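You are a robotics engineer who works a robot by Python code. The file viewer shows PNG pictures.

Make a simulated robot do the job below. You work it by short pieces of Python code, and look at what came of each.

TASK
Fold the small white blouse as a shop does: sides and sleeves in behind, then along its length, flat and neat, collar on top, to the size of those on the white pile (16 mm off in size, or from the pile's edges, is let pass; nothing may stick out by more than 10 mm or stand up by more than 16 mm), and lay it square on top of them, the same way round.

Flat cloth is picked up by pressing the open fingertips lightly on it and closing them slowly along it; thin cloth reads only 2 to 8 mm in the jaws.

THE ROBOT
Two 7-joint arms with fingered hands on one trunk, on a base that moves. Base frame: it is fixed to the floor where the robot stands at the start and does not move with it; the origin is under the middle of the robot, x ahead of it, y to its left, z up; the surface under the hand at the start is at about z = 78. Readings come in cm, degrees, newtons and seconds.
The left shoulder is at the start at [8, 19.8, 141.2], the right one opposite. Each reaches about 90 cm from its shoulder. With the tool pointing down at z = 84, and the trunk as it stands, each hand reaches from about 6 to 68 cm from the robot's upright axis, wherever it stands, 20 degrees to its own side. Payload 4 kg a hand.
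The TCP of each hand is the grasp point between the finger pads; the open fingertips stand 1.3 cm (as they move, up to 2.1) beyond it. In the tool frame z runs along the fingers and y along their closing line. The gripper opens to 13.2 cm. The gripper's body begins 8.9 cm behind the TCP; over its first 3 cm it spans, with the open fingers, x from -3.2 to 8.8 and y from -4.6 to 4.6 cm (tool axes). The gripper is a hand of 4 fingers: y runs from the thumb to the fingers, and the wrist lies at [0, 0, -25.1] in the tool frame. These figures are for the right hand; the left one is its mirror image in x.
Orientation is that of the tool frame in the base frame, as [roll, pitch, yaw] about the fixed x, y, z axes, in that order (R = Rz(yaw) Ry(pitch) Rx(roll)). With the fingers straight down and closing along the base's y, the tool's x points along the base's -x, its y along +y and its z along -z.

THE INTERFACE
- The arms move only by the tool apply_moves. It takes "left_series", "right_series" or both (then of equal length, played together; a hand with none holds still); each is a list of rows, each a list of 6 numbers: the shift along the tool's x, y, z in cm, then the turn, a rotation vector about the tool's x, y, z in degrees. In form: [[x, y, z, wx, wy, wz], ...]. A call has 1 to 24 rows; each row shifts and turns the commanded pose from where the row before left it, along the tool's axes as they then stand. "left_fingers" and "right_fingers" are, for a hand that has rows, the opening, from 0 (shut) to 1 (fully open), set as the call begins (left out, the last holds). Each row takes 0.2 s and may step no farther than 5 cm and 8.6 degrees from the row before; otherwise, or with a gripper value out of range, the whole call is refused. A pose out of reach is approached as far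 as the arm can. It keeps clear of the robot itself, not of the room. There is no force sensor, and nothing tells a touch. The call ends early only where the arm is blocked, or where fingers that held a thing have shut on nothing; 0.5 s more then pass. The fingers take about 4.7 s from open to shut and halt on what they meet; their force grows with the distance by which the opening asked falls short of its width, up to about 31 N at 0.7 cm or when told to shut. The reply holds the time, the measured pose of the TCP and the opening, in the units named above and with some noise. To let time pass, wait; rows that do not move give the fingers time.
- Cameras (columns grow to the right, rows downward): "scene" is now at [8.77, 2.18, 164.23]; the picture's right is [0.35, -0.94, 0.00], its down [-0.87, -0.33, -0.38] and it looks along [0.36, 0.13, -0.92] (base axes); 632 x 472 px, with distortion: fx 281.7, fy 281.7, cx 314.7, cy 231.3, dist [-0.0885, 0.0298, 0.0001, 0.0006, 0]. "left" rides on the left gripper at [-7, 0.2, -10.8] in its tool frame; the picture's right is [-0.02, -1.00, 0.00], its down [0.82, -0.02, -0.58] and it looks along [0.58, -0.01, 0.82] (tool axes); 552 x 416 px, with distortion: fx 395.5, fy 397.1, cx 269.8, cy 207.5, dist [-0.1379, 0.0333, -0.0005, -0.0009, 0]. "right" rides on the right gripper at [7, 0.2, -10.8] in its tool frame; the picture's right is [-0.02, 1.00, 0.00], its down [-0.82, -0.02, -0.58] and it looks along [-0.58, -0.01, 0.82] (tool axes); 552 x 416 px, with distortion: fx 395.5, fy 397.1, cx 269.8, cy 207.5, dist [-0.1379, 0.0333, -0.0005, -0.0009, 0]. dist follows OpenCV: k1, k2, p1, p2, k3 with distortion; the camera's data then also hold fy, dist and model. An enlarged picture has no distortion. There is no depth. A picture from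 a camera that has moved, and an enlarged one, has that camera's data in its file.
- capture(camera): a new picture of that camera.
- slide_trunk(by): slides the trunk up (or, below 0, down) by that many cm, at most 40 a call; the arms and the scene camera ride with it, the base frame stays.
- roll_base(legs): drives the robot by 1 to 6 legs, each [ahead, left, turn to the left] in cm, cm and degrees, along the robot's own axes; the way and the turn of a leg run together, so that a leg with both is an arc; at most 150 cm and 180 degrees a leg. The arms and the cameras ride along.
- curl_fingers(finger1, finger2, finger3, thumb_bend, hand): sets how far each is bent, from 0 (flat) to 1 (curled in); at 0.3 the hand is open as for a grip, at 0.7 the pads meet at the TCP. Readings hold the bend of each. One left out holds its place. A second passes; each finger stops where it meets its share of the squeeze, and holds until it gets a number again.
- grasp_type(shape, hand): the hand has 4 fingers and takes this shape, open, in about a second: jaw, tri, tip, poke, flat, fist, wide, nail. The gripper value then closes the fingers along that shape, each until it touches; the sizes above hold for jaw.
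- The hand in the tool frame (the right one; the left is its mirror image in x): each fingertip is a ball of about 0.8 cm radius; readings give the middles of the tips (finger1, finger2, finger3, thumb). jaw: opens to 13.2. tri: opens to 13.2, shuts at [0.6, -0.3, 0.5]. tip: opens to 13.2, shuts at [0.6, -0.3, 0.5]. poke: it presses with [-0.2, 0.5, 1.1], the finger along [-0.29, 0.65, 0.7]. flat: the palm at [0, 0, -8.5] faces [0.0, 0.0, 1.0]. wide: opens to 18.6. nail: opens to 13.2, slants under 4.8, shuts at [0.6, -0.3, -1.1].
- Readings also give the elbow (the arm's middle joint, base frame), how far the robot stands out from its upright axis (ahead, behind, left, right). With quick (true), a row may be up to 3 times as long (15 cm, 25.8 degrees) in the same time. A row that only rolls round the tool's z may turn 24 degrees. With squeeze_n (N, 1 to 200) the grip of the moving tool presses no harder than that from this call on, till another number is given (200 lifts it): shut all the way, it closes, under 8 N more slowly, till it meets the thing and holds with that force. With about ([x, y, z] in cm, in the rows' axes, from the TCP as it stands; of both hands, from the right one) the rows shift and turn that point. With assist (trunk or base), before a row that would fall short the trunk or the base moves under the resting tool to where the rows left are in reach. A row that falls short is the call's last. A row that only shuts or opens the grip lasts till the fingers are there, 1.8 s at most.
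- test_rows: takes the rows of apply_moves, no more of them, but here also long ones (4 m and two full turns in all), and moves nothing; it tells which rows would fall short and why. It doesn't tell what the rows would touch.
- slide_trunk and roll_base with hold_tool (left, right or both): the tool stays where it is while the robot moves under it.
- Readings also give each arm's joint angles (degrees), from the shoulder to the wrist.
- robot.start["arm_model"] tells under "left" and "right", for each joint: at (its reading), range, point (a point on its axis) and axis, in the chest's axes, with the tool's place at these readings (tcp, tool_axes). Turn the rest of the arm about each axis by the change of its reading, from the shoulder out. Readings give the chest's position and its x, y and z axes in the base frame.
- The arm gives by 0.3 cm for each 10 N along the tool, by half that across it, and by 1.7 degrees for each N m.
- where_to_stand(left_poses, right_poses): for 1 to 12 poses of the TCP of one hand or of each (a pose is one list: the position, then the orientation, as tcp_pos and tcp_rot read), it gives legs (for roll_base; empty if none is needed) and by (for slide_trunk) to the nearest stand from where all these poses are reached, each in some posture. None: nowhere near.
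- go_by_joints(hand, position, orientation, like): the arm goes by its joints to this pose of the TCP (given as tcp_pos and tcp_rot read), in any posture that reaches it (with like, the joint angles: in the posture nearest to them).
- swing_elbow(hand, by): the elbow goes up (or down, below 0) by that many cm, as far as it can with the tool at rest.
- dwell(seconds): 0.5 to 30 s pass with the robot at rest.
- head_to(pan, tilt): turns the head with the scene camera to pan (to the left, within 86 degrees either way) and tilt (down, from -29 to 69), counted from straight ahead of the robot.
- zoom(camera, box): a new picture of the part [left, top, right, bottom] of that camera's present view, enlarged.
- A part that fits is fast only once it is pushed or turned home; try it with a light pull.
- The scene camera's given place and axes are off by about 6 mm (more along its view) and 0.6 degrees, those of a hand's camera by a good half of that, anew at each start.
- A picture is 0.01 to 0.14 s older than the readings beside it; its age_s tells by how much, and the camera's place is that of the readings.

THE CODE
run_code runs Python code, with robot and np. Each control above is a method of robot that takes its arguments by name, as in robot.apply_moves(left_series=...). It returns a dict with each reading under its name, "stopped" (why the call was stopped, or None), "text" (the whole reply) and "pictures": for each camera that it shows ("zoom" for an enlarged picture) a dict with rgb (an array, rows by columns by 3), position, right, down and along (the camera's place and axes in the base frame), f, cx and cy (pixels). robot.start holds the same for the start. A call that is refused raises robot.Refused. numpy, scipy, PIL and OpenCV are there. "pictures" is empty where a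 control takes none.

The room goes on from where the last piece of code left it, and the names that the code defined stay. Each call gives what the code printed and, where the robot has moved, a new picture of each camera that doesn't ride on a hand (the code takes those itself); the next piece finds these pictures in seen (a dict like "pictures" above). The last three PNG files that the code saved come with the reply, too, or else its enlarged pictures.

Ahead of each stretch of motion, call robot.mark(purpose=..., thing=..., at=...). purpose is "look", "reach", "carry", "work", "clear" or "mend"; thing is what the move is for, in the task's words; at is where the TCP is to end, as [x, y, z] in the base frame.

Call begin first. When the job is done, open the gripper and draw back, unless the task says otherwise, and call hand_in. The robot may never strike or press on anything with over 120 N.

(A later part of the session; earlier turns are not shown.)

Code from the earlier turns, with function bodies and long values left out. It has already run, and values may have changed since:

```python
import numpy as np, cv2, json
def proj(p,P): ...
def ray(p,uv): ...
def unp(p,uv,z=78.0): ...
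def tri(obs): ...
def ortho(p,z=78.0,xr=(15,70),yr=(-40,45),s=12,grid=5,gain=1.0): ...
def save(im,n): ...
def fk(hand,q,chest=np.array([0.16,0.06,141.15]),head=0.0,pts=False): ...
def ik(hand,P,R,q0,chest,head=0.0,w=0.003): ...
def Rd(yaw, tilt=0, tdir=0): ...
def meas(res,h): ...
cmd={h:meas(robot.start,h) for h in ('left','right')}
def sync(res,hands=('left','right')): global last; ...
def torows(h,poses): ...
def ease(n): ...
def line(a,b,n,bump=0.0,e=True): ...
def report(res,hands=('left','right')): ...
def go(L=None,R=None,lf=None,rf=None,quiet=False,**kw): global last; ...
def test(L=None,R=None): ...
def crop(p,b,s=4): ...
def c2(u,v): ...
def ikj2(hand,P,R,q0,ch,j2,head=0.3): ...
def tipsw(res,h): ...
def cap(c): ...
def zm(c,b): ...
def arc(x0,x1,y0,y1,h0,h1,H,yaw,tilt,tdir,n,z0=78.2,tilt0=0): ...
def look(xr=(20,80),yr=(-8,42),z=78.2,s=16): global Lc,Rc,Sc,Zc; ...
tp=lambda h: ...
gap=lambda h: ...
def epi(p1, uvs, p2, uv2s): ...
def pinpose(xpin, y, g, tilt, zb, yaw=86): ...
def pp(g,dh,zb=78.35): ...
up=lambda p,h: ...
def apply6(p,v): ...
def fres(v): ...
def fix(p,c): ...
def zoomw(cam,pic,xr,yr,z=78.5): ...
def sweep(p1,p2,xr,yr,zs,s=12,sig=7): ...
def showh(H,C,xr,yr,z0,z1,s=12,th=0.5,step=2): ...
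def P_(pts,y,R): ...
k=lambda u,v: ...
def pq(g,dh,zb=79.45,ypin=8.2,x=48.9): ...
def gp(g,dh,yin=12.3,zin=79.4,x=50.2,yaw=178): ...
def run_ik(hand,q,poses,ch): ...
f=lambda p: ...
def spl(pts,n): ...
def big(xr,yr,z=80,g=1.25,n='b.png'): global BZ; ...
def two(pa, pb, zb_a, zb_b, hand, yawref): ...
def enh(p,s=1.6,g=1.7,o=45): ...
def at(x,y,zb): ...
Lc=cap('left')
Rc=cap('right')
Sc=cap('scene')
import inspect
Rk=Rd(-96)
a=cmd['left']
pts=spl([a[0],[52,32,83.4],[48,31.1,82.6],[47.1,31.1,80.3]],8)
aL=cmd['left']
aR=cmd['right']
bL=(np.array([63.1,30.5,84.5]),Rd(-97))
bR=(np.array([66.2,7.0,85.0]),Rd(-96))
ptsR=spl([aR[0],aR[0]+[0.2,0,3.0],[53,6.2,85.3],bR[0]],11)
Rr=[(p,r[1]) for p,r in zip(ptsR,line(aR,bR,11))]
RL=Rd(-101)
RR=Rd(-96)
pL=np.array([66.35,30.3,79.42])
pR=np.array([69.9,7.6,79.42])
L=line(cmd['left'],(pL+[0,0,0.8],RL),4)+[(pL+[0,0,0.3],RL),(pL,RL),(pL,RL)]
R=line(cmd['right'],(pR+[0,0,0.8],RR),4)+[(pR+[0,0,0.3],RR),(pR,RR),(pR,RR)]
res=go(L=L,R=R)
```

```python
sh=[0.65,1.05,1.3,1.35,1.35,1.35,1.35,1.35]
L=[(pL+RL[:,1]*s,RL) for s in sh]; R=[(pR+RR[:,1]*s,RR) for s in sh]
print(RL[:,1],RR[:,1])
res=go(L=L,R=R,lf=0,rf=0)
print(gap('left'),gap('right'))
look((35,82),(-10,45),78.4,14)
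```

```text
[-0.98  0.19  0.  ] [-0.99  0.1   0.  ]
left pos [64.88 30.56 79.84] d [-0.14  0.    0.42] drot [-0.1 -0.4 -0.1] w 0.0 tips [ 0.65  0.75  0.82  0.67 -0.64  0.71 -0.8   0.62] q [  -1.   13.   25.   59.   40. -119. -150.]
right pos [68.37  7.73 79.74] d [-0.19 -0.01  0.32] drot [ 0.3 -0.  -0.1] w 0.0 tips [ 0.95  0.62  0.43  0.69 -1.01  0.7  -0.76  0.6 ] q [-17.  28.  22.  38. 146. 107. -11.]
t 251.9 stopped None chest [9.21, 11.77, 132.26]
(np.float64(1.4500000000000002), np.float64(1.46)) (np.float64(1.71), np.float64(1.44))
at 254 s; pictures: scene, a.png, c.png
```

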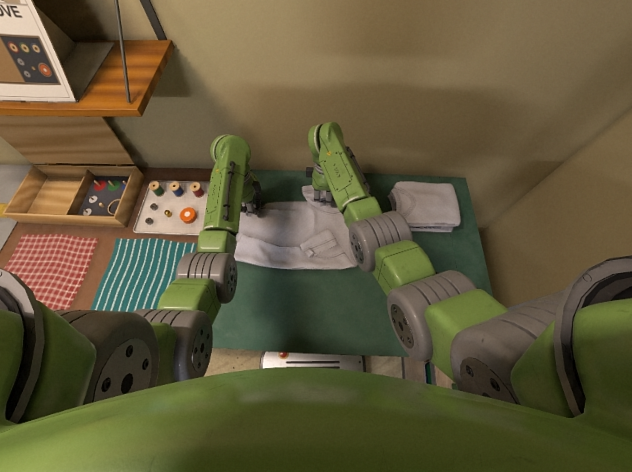

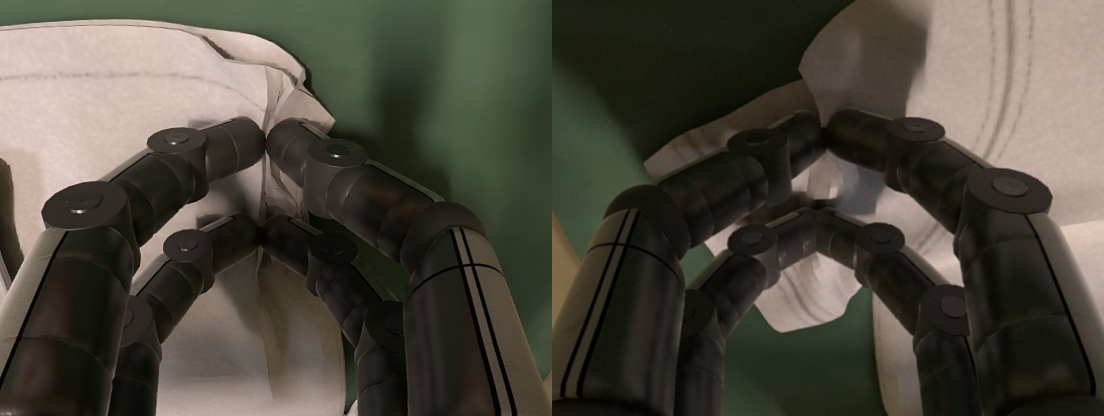

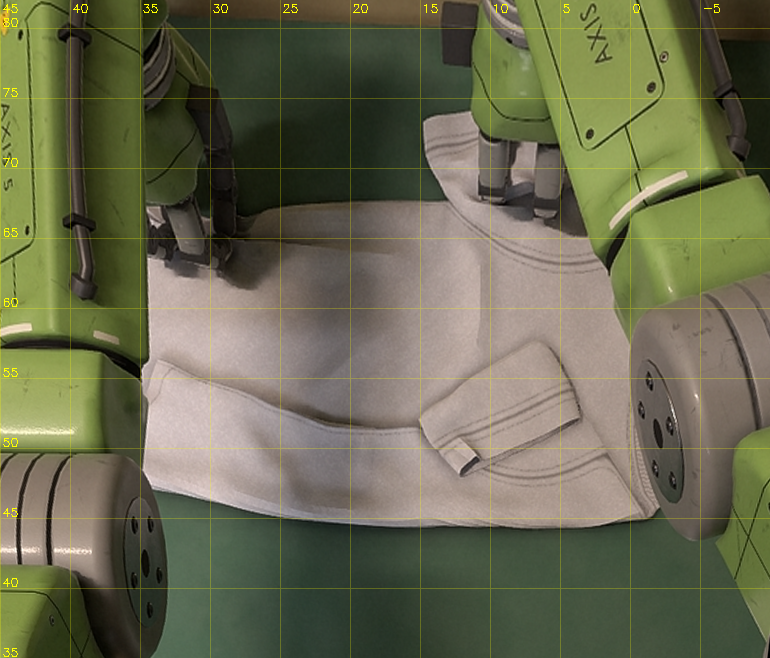

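```python
n=20
a=cmd['left'][0];b=cmd['right'][0]
L=arc(a[0],57.3,a[1],31.3,0.9,2.4,4.6,-99,22,-8,n)
R=arc(b[0],52.9,b[1],9.1,0.9,3.2,8.2,-96,0,0,n)
for l,r in zip(L,R): print(l[0].round(2),r[0].round(2))
test(L,R)
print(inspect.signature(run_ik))
```

```text
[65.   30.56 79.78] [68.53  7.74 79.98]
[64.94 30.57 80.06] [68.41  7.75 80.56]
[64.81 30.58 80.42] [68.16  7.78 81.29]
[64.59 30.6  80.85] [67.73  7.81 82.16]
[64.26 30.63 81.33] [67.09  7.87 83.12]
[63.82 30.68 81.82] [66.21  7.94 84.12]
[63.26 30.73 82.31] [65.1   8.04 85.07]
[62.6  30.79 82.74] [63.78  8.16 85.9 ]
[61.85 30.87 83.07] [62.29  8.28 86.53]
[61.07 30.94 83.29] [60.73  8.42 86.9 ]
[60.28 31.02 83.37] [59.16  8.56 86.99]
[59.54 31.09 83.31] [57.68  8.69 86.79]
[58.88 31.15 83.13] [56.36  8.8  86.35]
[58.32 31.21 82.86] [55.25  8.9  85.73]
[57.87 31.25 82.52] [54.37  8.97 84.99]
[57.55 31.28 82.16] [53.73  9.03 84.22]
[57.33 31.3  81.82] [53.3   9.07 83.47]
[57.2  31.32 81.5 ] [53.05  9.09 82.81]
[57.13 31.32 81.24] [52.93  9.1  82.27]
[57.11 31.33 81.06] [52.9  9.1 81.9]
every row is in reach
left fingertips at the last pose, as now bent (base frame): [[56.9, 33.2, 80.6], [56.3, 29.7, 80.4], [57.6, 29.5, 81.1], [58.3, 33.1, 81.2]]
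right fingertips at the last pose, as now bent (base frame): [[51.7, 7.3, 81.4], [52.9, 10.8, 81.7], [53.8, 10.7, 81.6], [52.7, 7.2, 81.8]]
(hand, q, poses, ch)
at 254 s; pictures: scene
```

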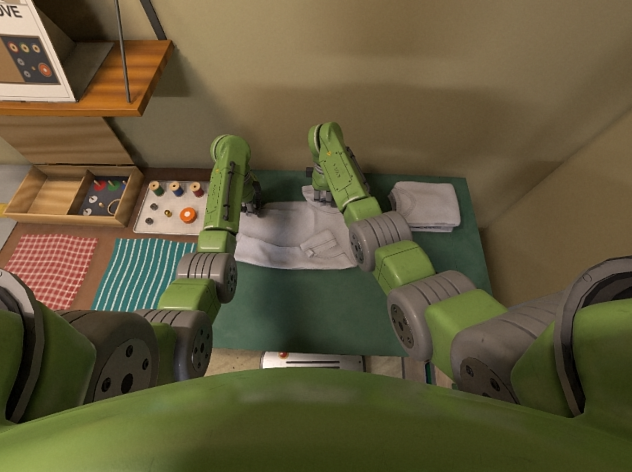

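```python
robot.mark(purpose="work",thing="far side and sleeve of the white blouse",at=[57.1,31.3,81.1])
res=go(L=L,R=R)
print(gap('left'),gap('right'))
look((35,82),(-10,45),78.6,14)
big((42,66),(0,38),z=79.5)
```

```text
left pos [57.   31.33 81.43] d [-0.11  0.    0.37] drot [-0.2 -0.4 -0.1] w 0.0 tips [ 0.68  0.6   0.68  0.73 -0.64  0.71 -0.8   0.62] q [   2.  -21.   29.   96.   34.  -99. -160.]
right pos [52.74  9.06 82.06] d [-0.16 -0.04  0.16] drot [ 0.2 -0.1 -0. ] w 0.0 tips [ 0.96  0.58  0.11  0.47 -0.8   0.56 -0.02  0.14] q [-26. -12.  46.  69. 134. 129. -15.]
t 258.0 stopped None chest [9.18, 11.8, 132.26]
(np.float64(1.48), np.float64(1.32)) (np.float64(0.98), np.float64(0.91))
at 260 s; pictures: scene, a.png, c.png, b.png
```

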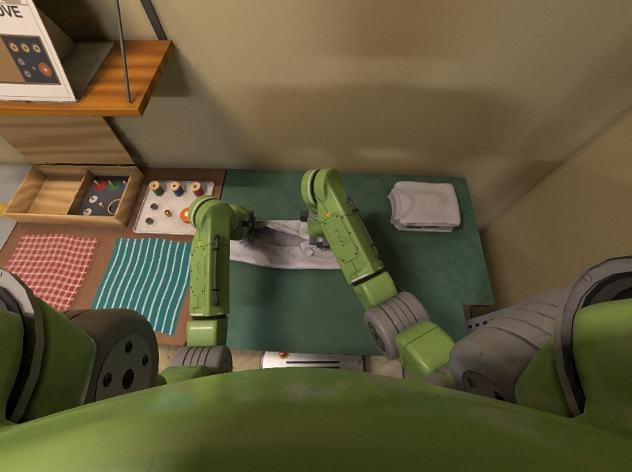

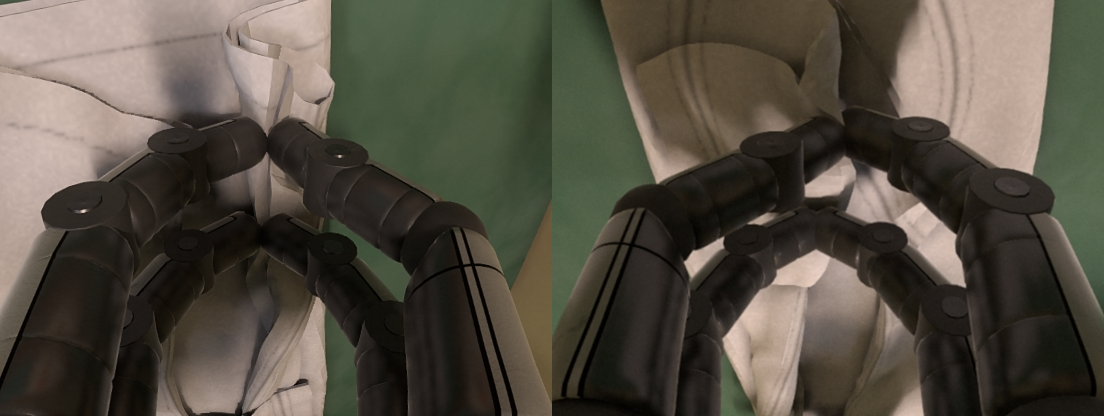

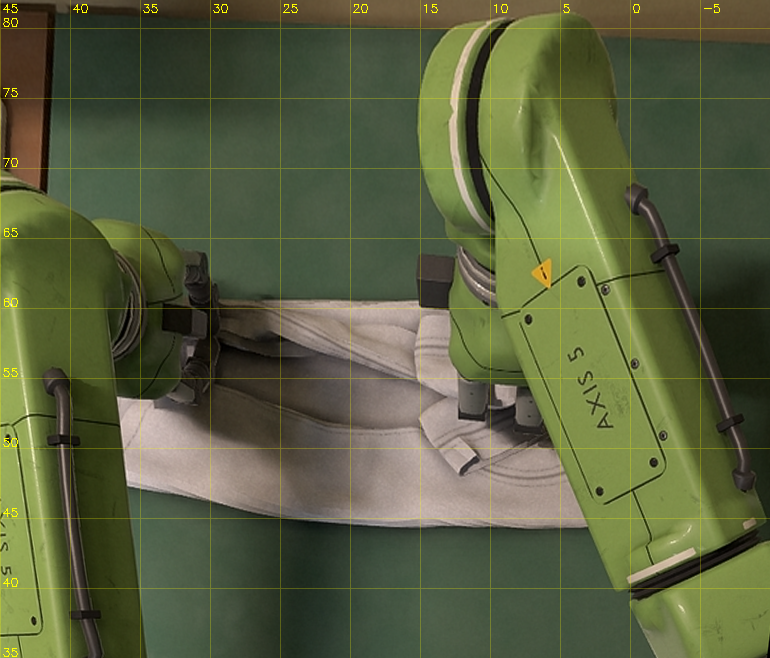

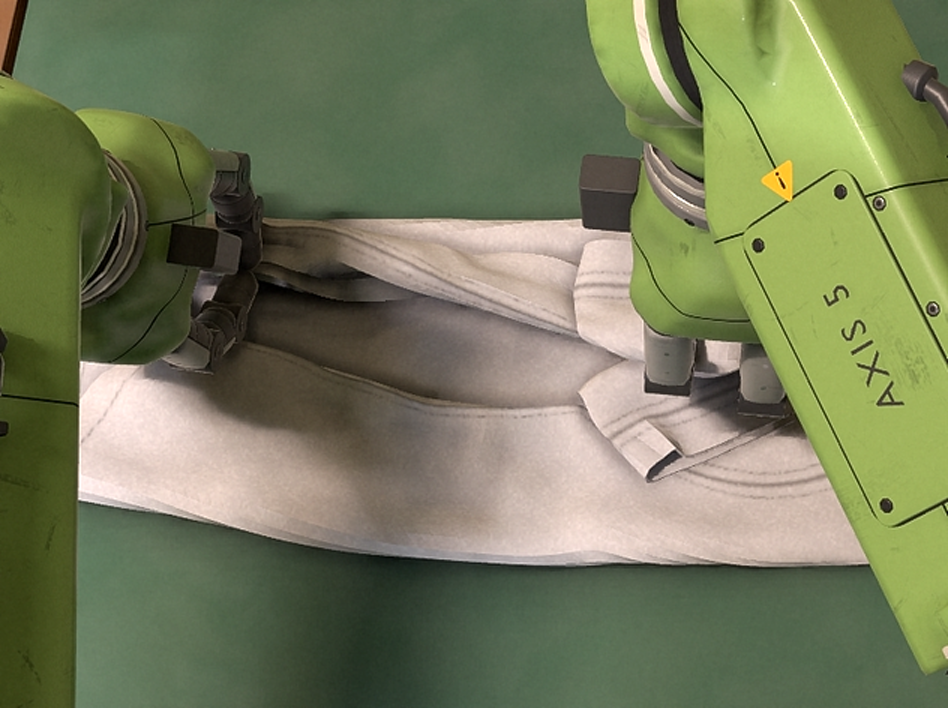

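```python
save(np.hstack([ortho(Lc,78.8,(42,66),(16,40),24,2,1.2),ortho(Rc,78.8,(42,66),(-4,20),24,2,1.2)]),'b.png')
z1=zm('left',[100,0,400,300]); z2=zm('right',[60,0,480,330])
save(np.hstack([cv2.resize(z1['rgb'],(600,600)),cv2.resize(z2['rgb'],(760,600))]),'a.png')
```

```text
at 263 s; pictures: b.png, a.png
```

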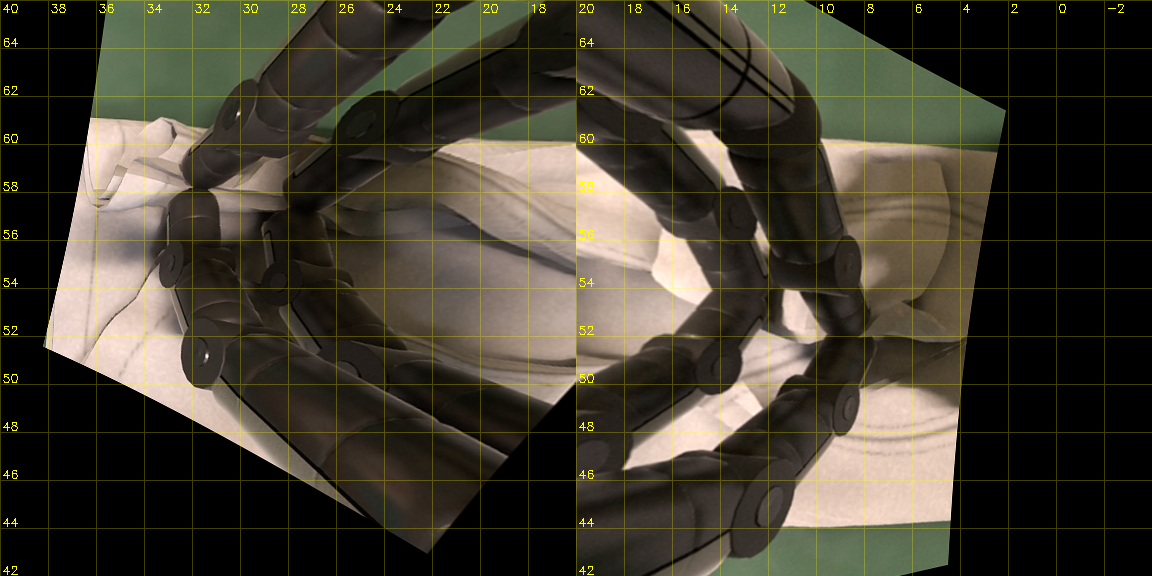

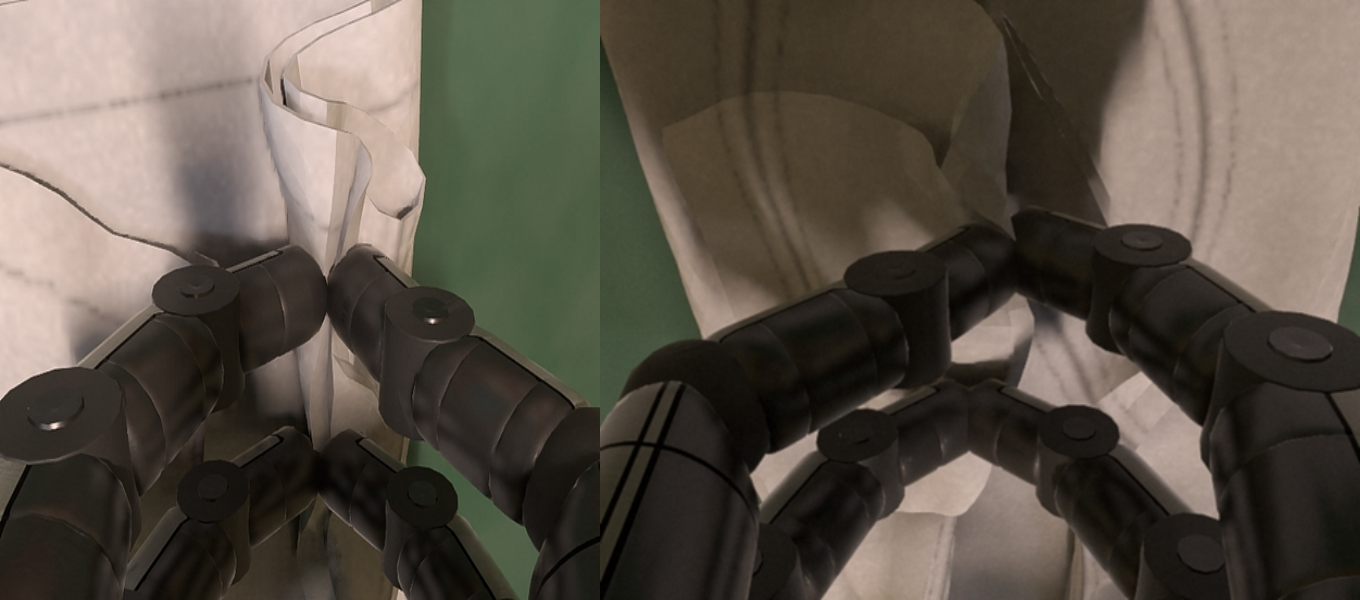

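```python
robot.mark(purpose="work",thing="far side and sleeve of the white blouse",at=[61.5,30.5,84.0])
aL=cmd['left'];aR=cmd['right']
bL=(aL[0]+np.array([0.7,-0.1,0.3]),Rd(-98,15,-8)); cL=(np.array([58.6,31.0,84.0]),Rd(-96,5,-8)); dL=(np.array([61.8,30.6,84.6]),Rd(-95))
bR=(aR[0]+np.array([-0.9,0.1,-0.3]),aR[1]); cR=(np.array([51.8,9.2,85.0]),aR[1]); dR=(np.array([52.5,8.0,88.0]),Rd(-95))
L=line(aL,bL,5,e=False)+line(bL,cL,3,e=False)+line(cL,dL,3)
R=line(aR,bR,5,e=False)+line(bR,cR,3,e=False)+line(cR,dR,3)
res=go(L=L,R=R,lf=2.2/13.2,rf=2.2/13.2)
look((35,82),(-10,45),78.6,14)
big((42,66),(0,38),z=79.5)
```

```text
left pos [61.67 30.63 85.  ] d [-0.13  0.03  0.4 ] drot [-0.2 -0.4  0. ] w 2.32 tips [ 1.93  0.52  1.91  0.5  -1.88  0.41 -1.88  0.46] q [  -1.    1.   39.   66.   50. -134. -134.]
right pos [52.32  7.89 88.17] d [-0.18 -0.11  0.17] drot [ 0.3 -0.3 -0.2] w 2.13 tips [ 1.89  0.54  1.85  0.48 -1.96  0.51 -1.8   0.59] q [-24. -18.  59.  69. 124. 142. -26.]
t 266.3 stopped None chest [9.24, 11.79, 132.26]
at 266 s; pictures: scene, a.png, c.png, b.png
```

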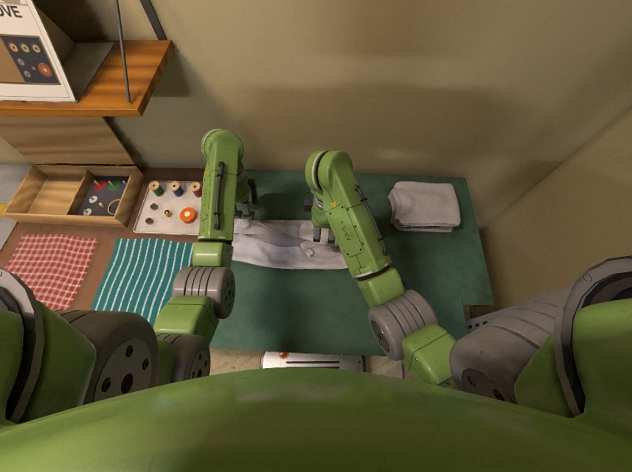

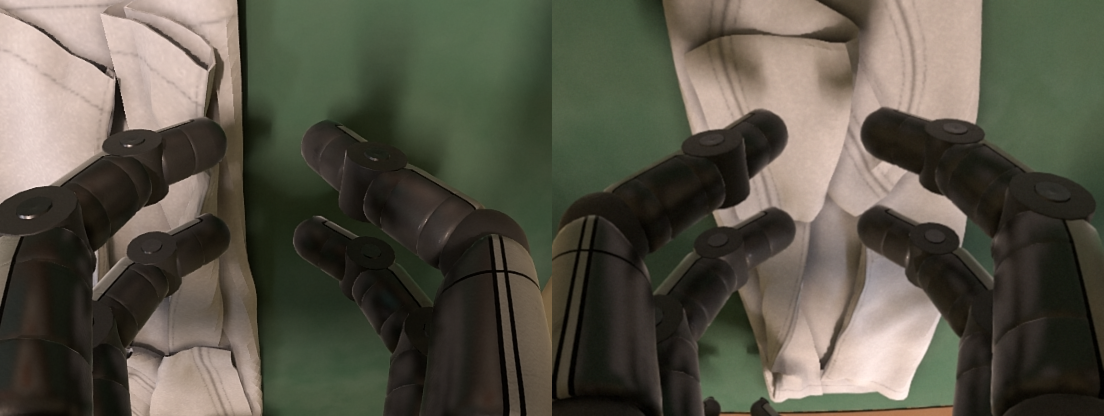

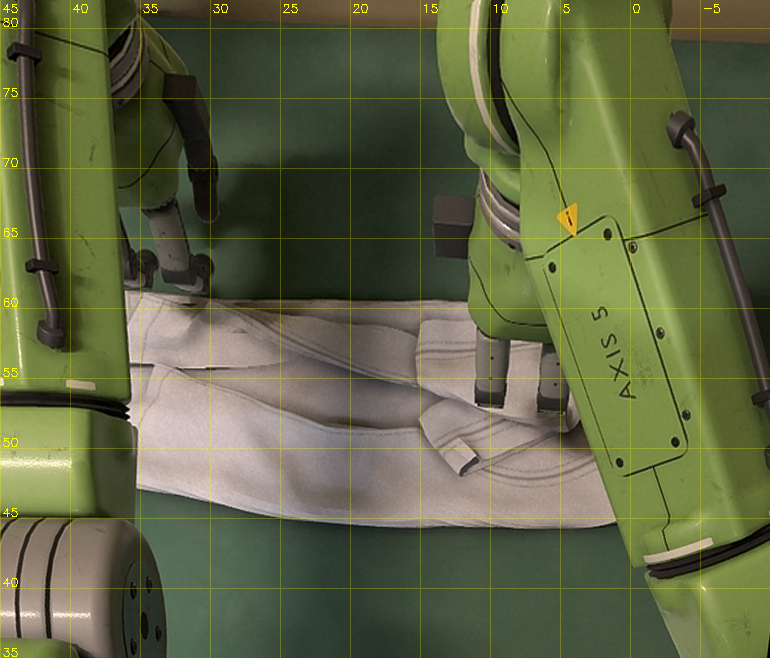

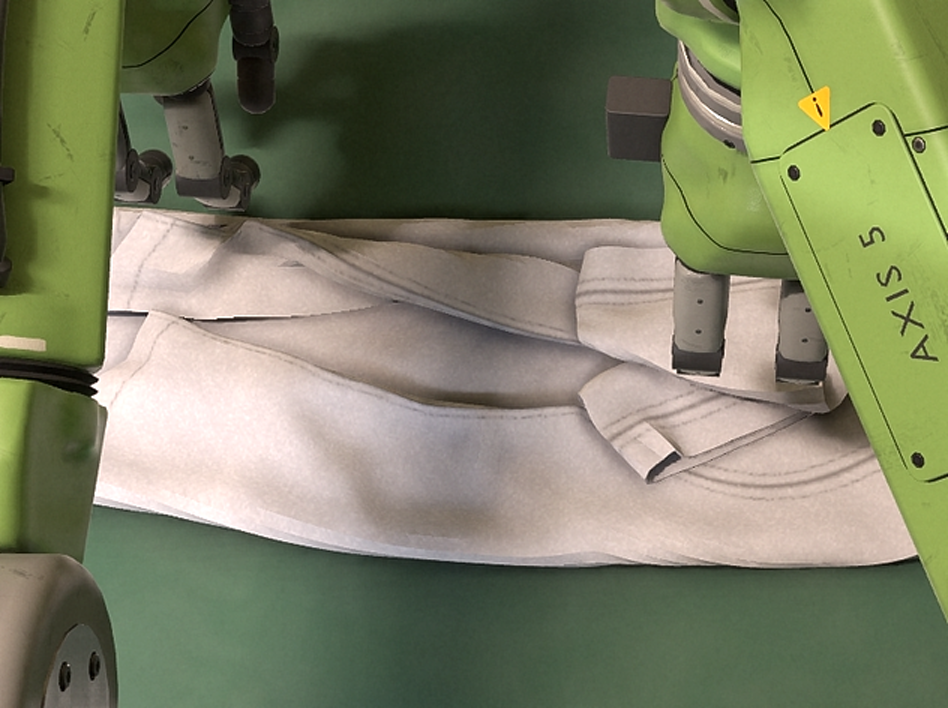

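```python
Z1=zm('left',[60,0,300,240]); Z2=zoomw('scene',Sc,(53,64),(22,38),z=80); Z3=zm('right',[190,300,390,416])
save(np.hstack([cv2.resize(Z1['rgb'],None,fx=1.3,fy=1.3)[:540],cv2.resize(Z2['rgb'],None,fx=1.3,fy=1.3)[:540]]),'a.png'); print(Z1['rgb'].shape,Z2['rgb'].shape,Z3['rgb'].shape)
save(cv2.resize(Z3['rgb'],None,fx=1.5,fy=1.5),'b.png')
```

```text
(417, 552, 3) (472, 632, 3) (417, 552, 3)
at 266 s; pictures: a.png, b.png
```

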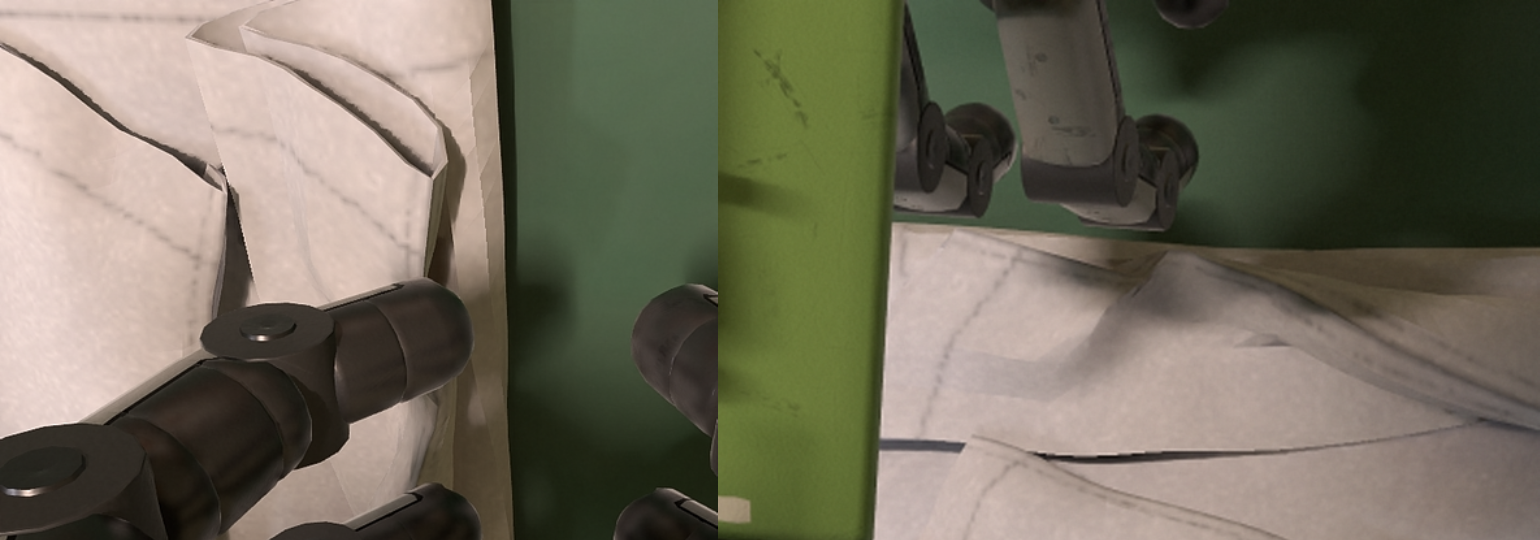

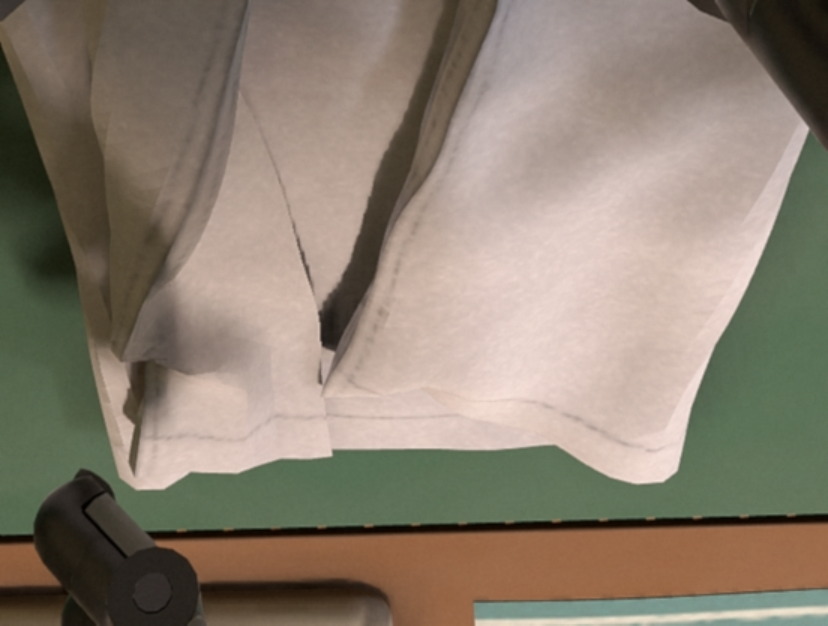

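```python
A=lambda u,v,s:np.array([u,v])/s
print(tri([(Z1,A(433,177,1.3)),(Z2,A(953-718,231,1.3)),(Z3,A(135,478,1.5))]))
print(tri([(Z1,A(433,177,1.3)),(Z2,A(953-718,231,1.3))]))
print(tri([(Z2,A(1168-718,253,1.3)),(Z3,A(120,360,1.5))]))
print(tri([(Z1,A(227,187,1.3)),(Z2,A(975-718,436,1.3)),(Z3,A(324,396,1.5))]))
print(tri([(Z1,A(187,37,1.3)),(Z3,A(330,457,1.5))]))
print(tri([(Z2,A(1482-718,420,1.3)),(Z3,A(242,90,1.5))]))
X=tri([(Z2,A(1168-718,253,1.3)),(Z3,A(120,360,1.5))])[0]; print(proj(Z1,X)[0]*1.3)
```

```text
(array([59.74, 33.88, 81.23]), [array([-4.6, -4.6]), array([ 3.7, -5.7]), array([ 1.8, -1.4])])
(array([59.72, 33.87, 81.14]), [array([-5. , -5.4]), array([ 4.6, -3.5])])
(array([59.2 , 29.5 , 81.11]), [array([-0.3, -3.5]), array([ 2.8, -1.7])])
(array([55.62, 33.44, 79.78]), [array([-4.6,  0.1]), array([-1.3, -2.7]), array([-1.3, -2.9])])
(array([55.79, 35.97, 79.88]), [array([-2.6, -0.5]), array([-1.4, -0.7])])
(array([55.82, 22.94, 79.99]), [array([-0.3, -1.6]), array([ 1.3, -0.9])])
[435.47 395.08]
at 266 s; pictures: none, as the robot has not moved
```

```python
def scp(g,tilt,xb,zb,y=30.8,yaw=-95):
    # the +x pair's ball centre at (xb,y,zb); fingers lean toward -x by tilt
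    R=Rd(yaw,tilt,yaw-90); s_=np.sign(R[0,1])
    return (np.array([xb,y,zb])-R@np.array([0,s_*(g/2+0.8),0.5]),R)
cmd['left']=(cmd['left'][0]+[0,0,0.0],cmd['left'][1])
off=np.array([0.12,0,-0.38])   # standing offset of this arm since the base moved
o=lambda p:(p[0]+off,p[1])
p1=o(scp(3.0,24,61.3,82.0)); p2=o(scp(3.0,24,61.1,80.3)); p3=o(scp(3.0,24,59.9,80.32))
print(p1[0],p2[0],p3[0])
L=line(cmd['left'],p1,4)+line(p1,p2,3)+line(p2,p3,3,e=False)
test(L)
robot.mark(purpose="reach",thing="turned-back edge of the blouse's far side",at=[float(v) for v in p3[0]])
res=go(L=L,lf=3.0/13.2)
print(tipsw(res,'left').round(2))
look((35,82),(-10,45),78.6,14)
big((48,66),(18,38),z=80)
```

```text
[59.53 30.97 83.01] [59.33 30.97 81.31] [58.13 30.97 81.33]
every row is in reach
left fingertips at the last pose, as now bent (base frame): [[56.2, 33.0, 82.0], [55.9, 29.4, 82.0], [59.4, 29.1, 80.5], [59.7, 32.8, 80.5]]
left pos [58.07 30.99 81.7 ] d [-0.06  0.02  0.37] drot [-0.1 -0.5  0.1] w 3.08 tips [ 2.36  0.46  2.28  0.44 -2.26  0.44 -2.35  0.48] q [  -2.   17.   35.   37.   59. -148. -123.]
t 268.5 stopped None chest [9.29, 11.79, 132.26]
[[55.89 33.02 82.22]
 [55.66 29.41 82.21]
 [59.8  29.01 80.4 ]
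 [60.19 32.72 80.32]]
at 269 s; pictures: scene, a.png, c.png, b.png
```

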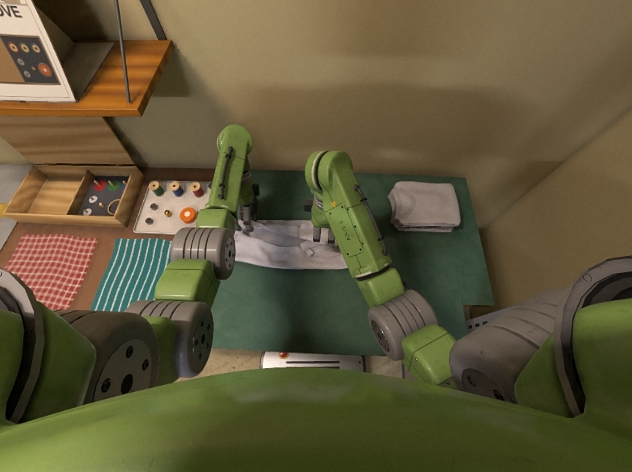

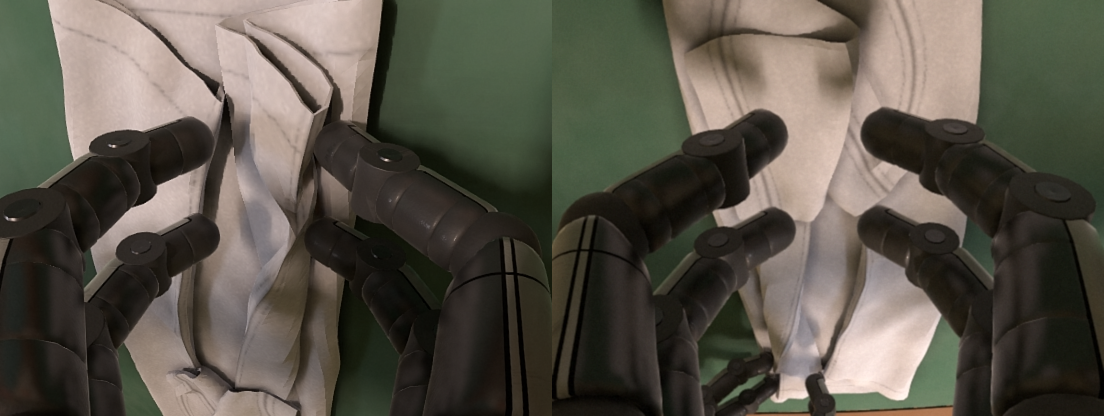

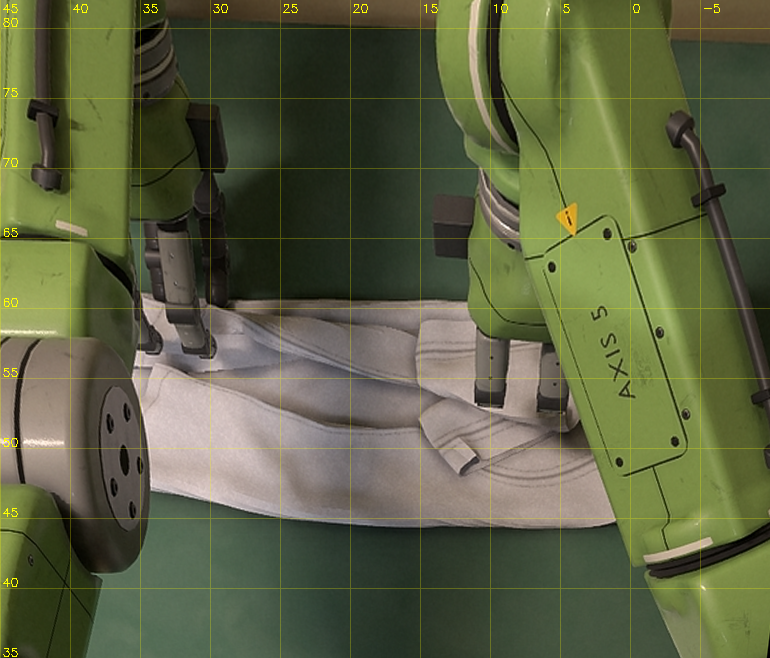

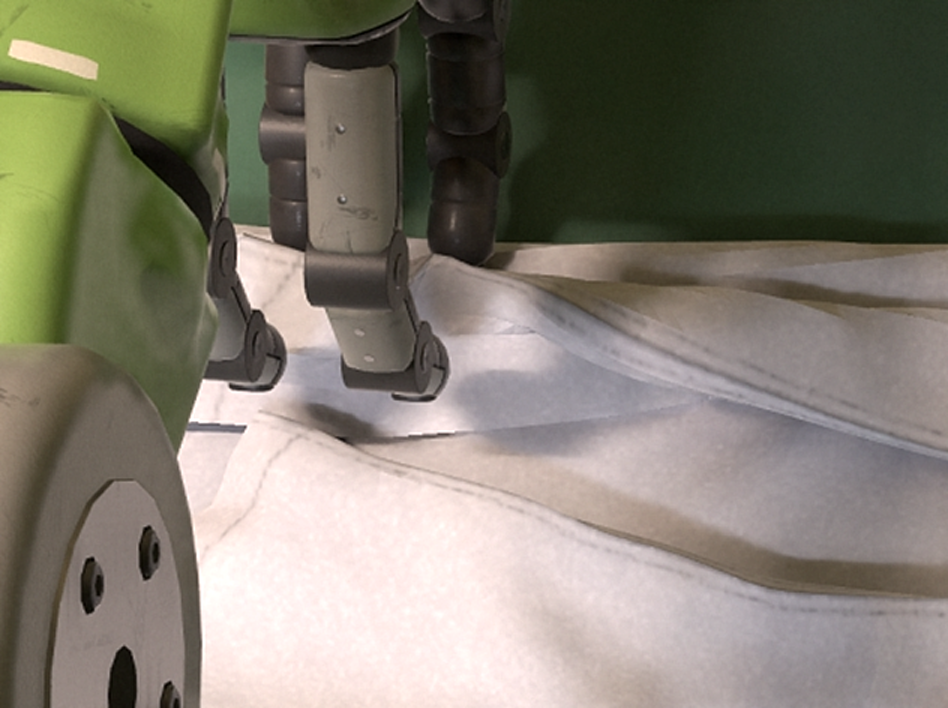

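```python
p4=o(scp(0,24,58.5,80.5))
L=line(p3,p4,3,e=False)+[p4]*3
res=go(L=L,lf=0)
print(tipsw(res,'left').round(2),gap('left'))
look((35,82),(-10,45),78.6,14)
big((48,66),(18,38),z=80)
```

```text
left pos [57.98 30.86 81.26] d [-0.11  0.01  0.36] drot [-0.1 -0.4  0.1] w 0.0 tips [ 0.87  0.7   0.9   0.71 -0.67  0.68 -0.68  0.7 ] q [  -2.   17.   34.   38.   58. -147. -124.]
t 270.2 stopped None chest [9.3, 11.79, 132.26]
[[57.07 32.8  80.96]
 [56.72 29.19 80.97]
 [58.17 29.03 80.37]
 [58.48 32.73 80.34]] (np.float64(1.55), np.float64(1.57))
at 273 s; pictures: scene, a.png, c.png, b.png
```

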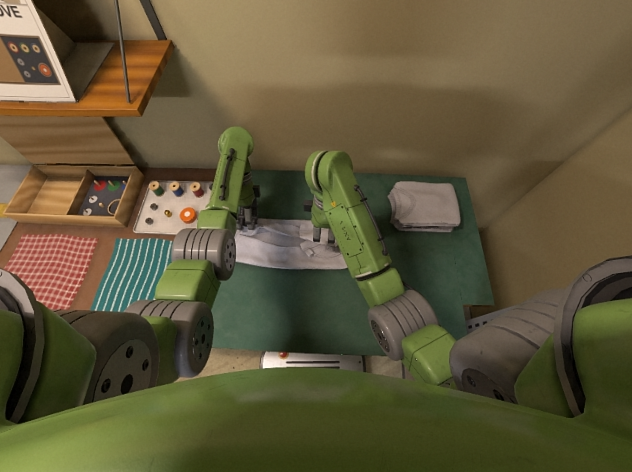

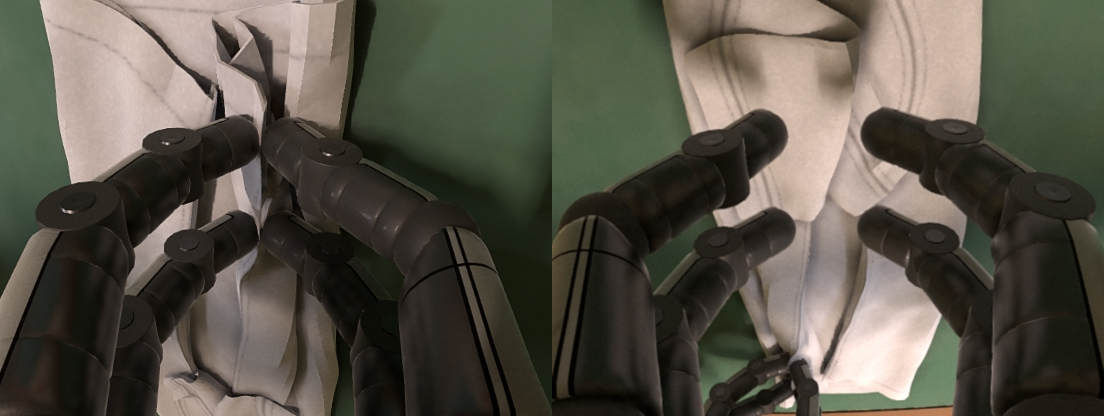

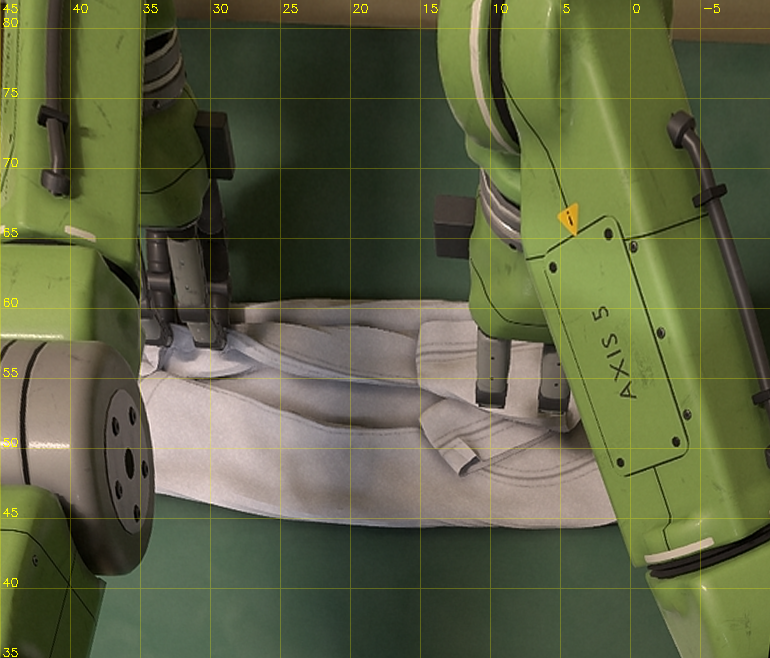

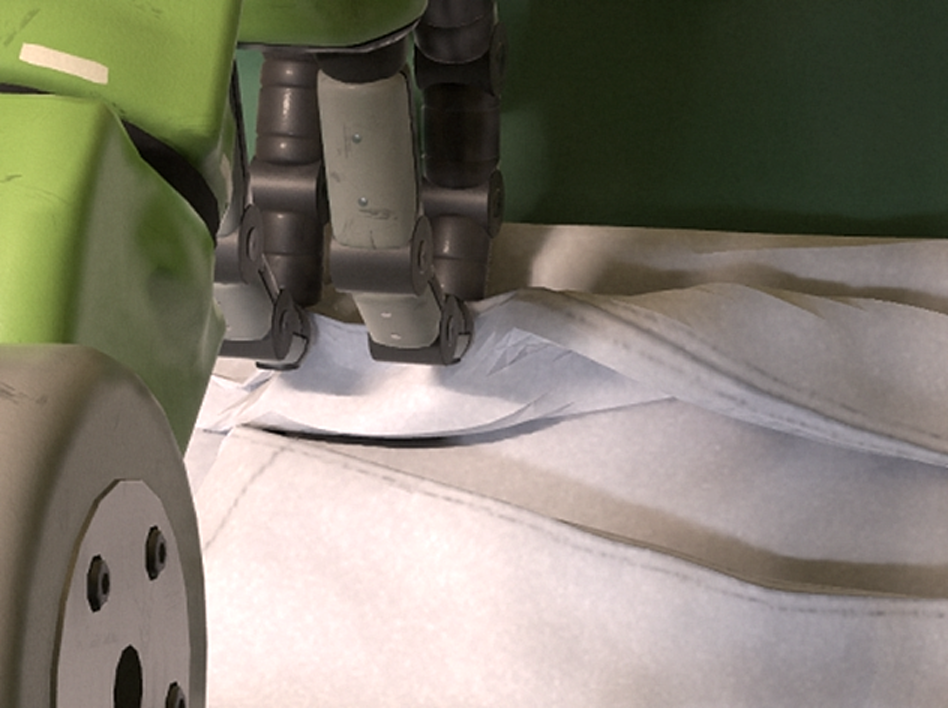

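```python
robot.mark(purpose="work",thing="turned-back edge of the blouse's far side",at=[53.2,31.2,81.3])
L=[]
for t in ease(10):
    th=np.pi*t;c=(1-np.cos(th))/2
    p=np.array([57.75-4.45*c,30.85+0.4*c,80.8+0.1*c+1.7*np.sin(th)])
    R=Rd(-95,24-38*t,175); L.append(o((p-0.5*R[:,2],R)))
test(L)
res=go(L=L)
print(tipsw(res,'left').round(2),gap('left'))
look((35,82),(-10,45),78.6,14)
big((44,66),(14,38),z=80)
```

```text
every row is in reach
left fingertips at the last pose, as now bent (base frame): [[52.5, 33.2, 80.3], [52.6, 29.6, 80.7], [53.7, 29.5, 80.9], [53.4, 33.1, 81.0]]
left pos [53.07 31.24 81.34] d [-0.23 -0.02  0.33] drot [-0.5 -0.7  0.4] w 0.0 tips [ 1.32  1.07  0.75  0.5  -0.55  0.58  0.74 -0.1 ] q [   1.  -26.   36.   95.   37. -110. -150.]
t 275.6 stopped None chest [9.04, 11.73, 132.26]
[[52.21 33.11 79.96]
 [52.33 29.53 80.68]
 [53.61 29.43 80.93]
 [52.48 33.09 81.24]] (np.float64(0.5800000000000001), np.float64(1.3))
at 279 s; pictures: scene, a.png, c.png, b.png
```

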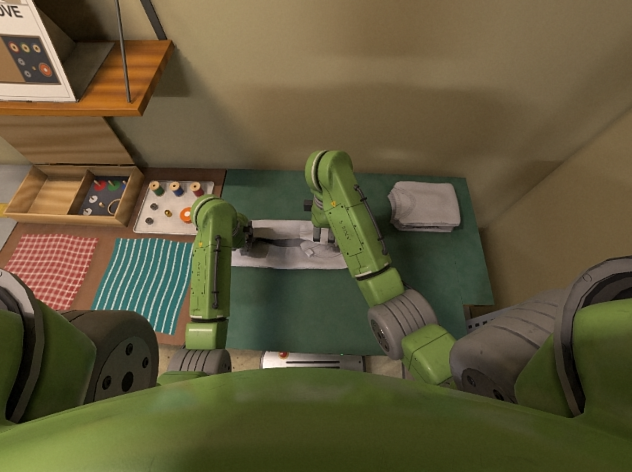

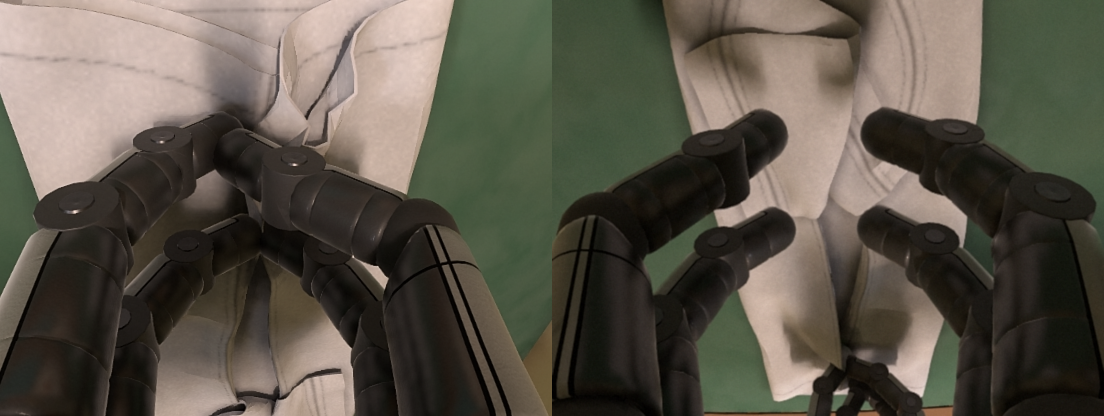

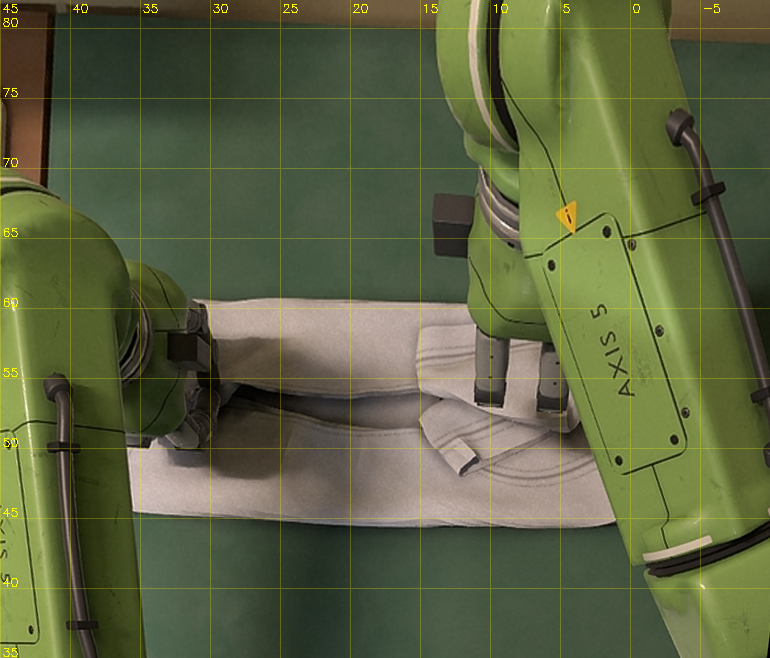

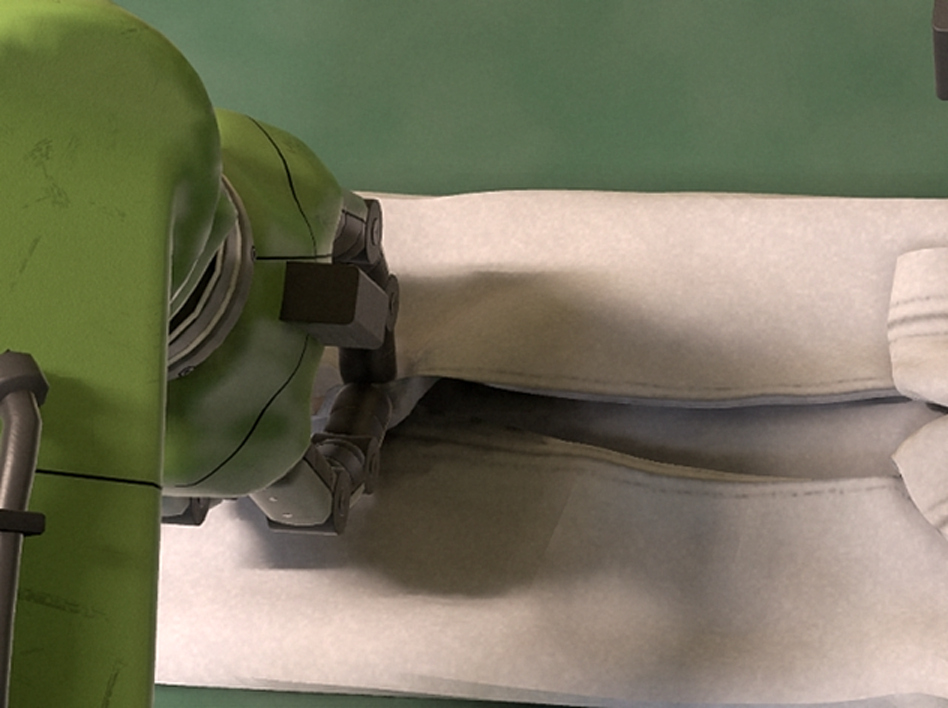

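```python
Z1=zm('left',[190,0,430,240]); Z3=zm('right',[200,310,380,416])
save(np.hstack([cv2.resize(Z1['rgb'],None,fx=1.3,fy=1.3)[:540],cv2.resize(Z3['rgb'],None,fx=1.3,fy=1.3)[:540]]),'a.png')
save(ortho(Lc,80,(42,66),(22,40),36,2,1.2),'b.png')
```

```text
at 281 s; pictures: a.png, b.png
```

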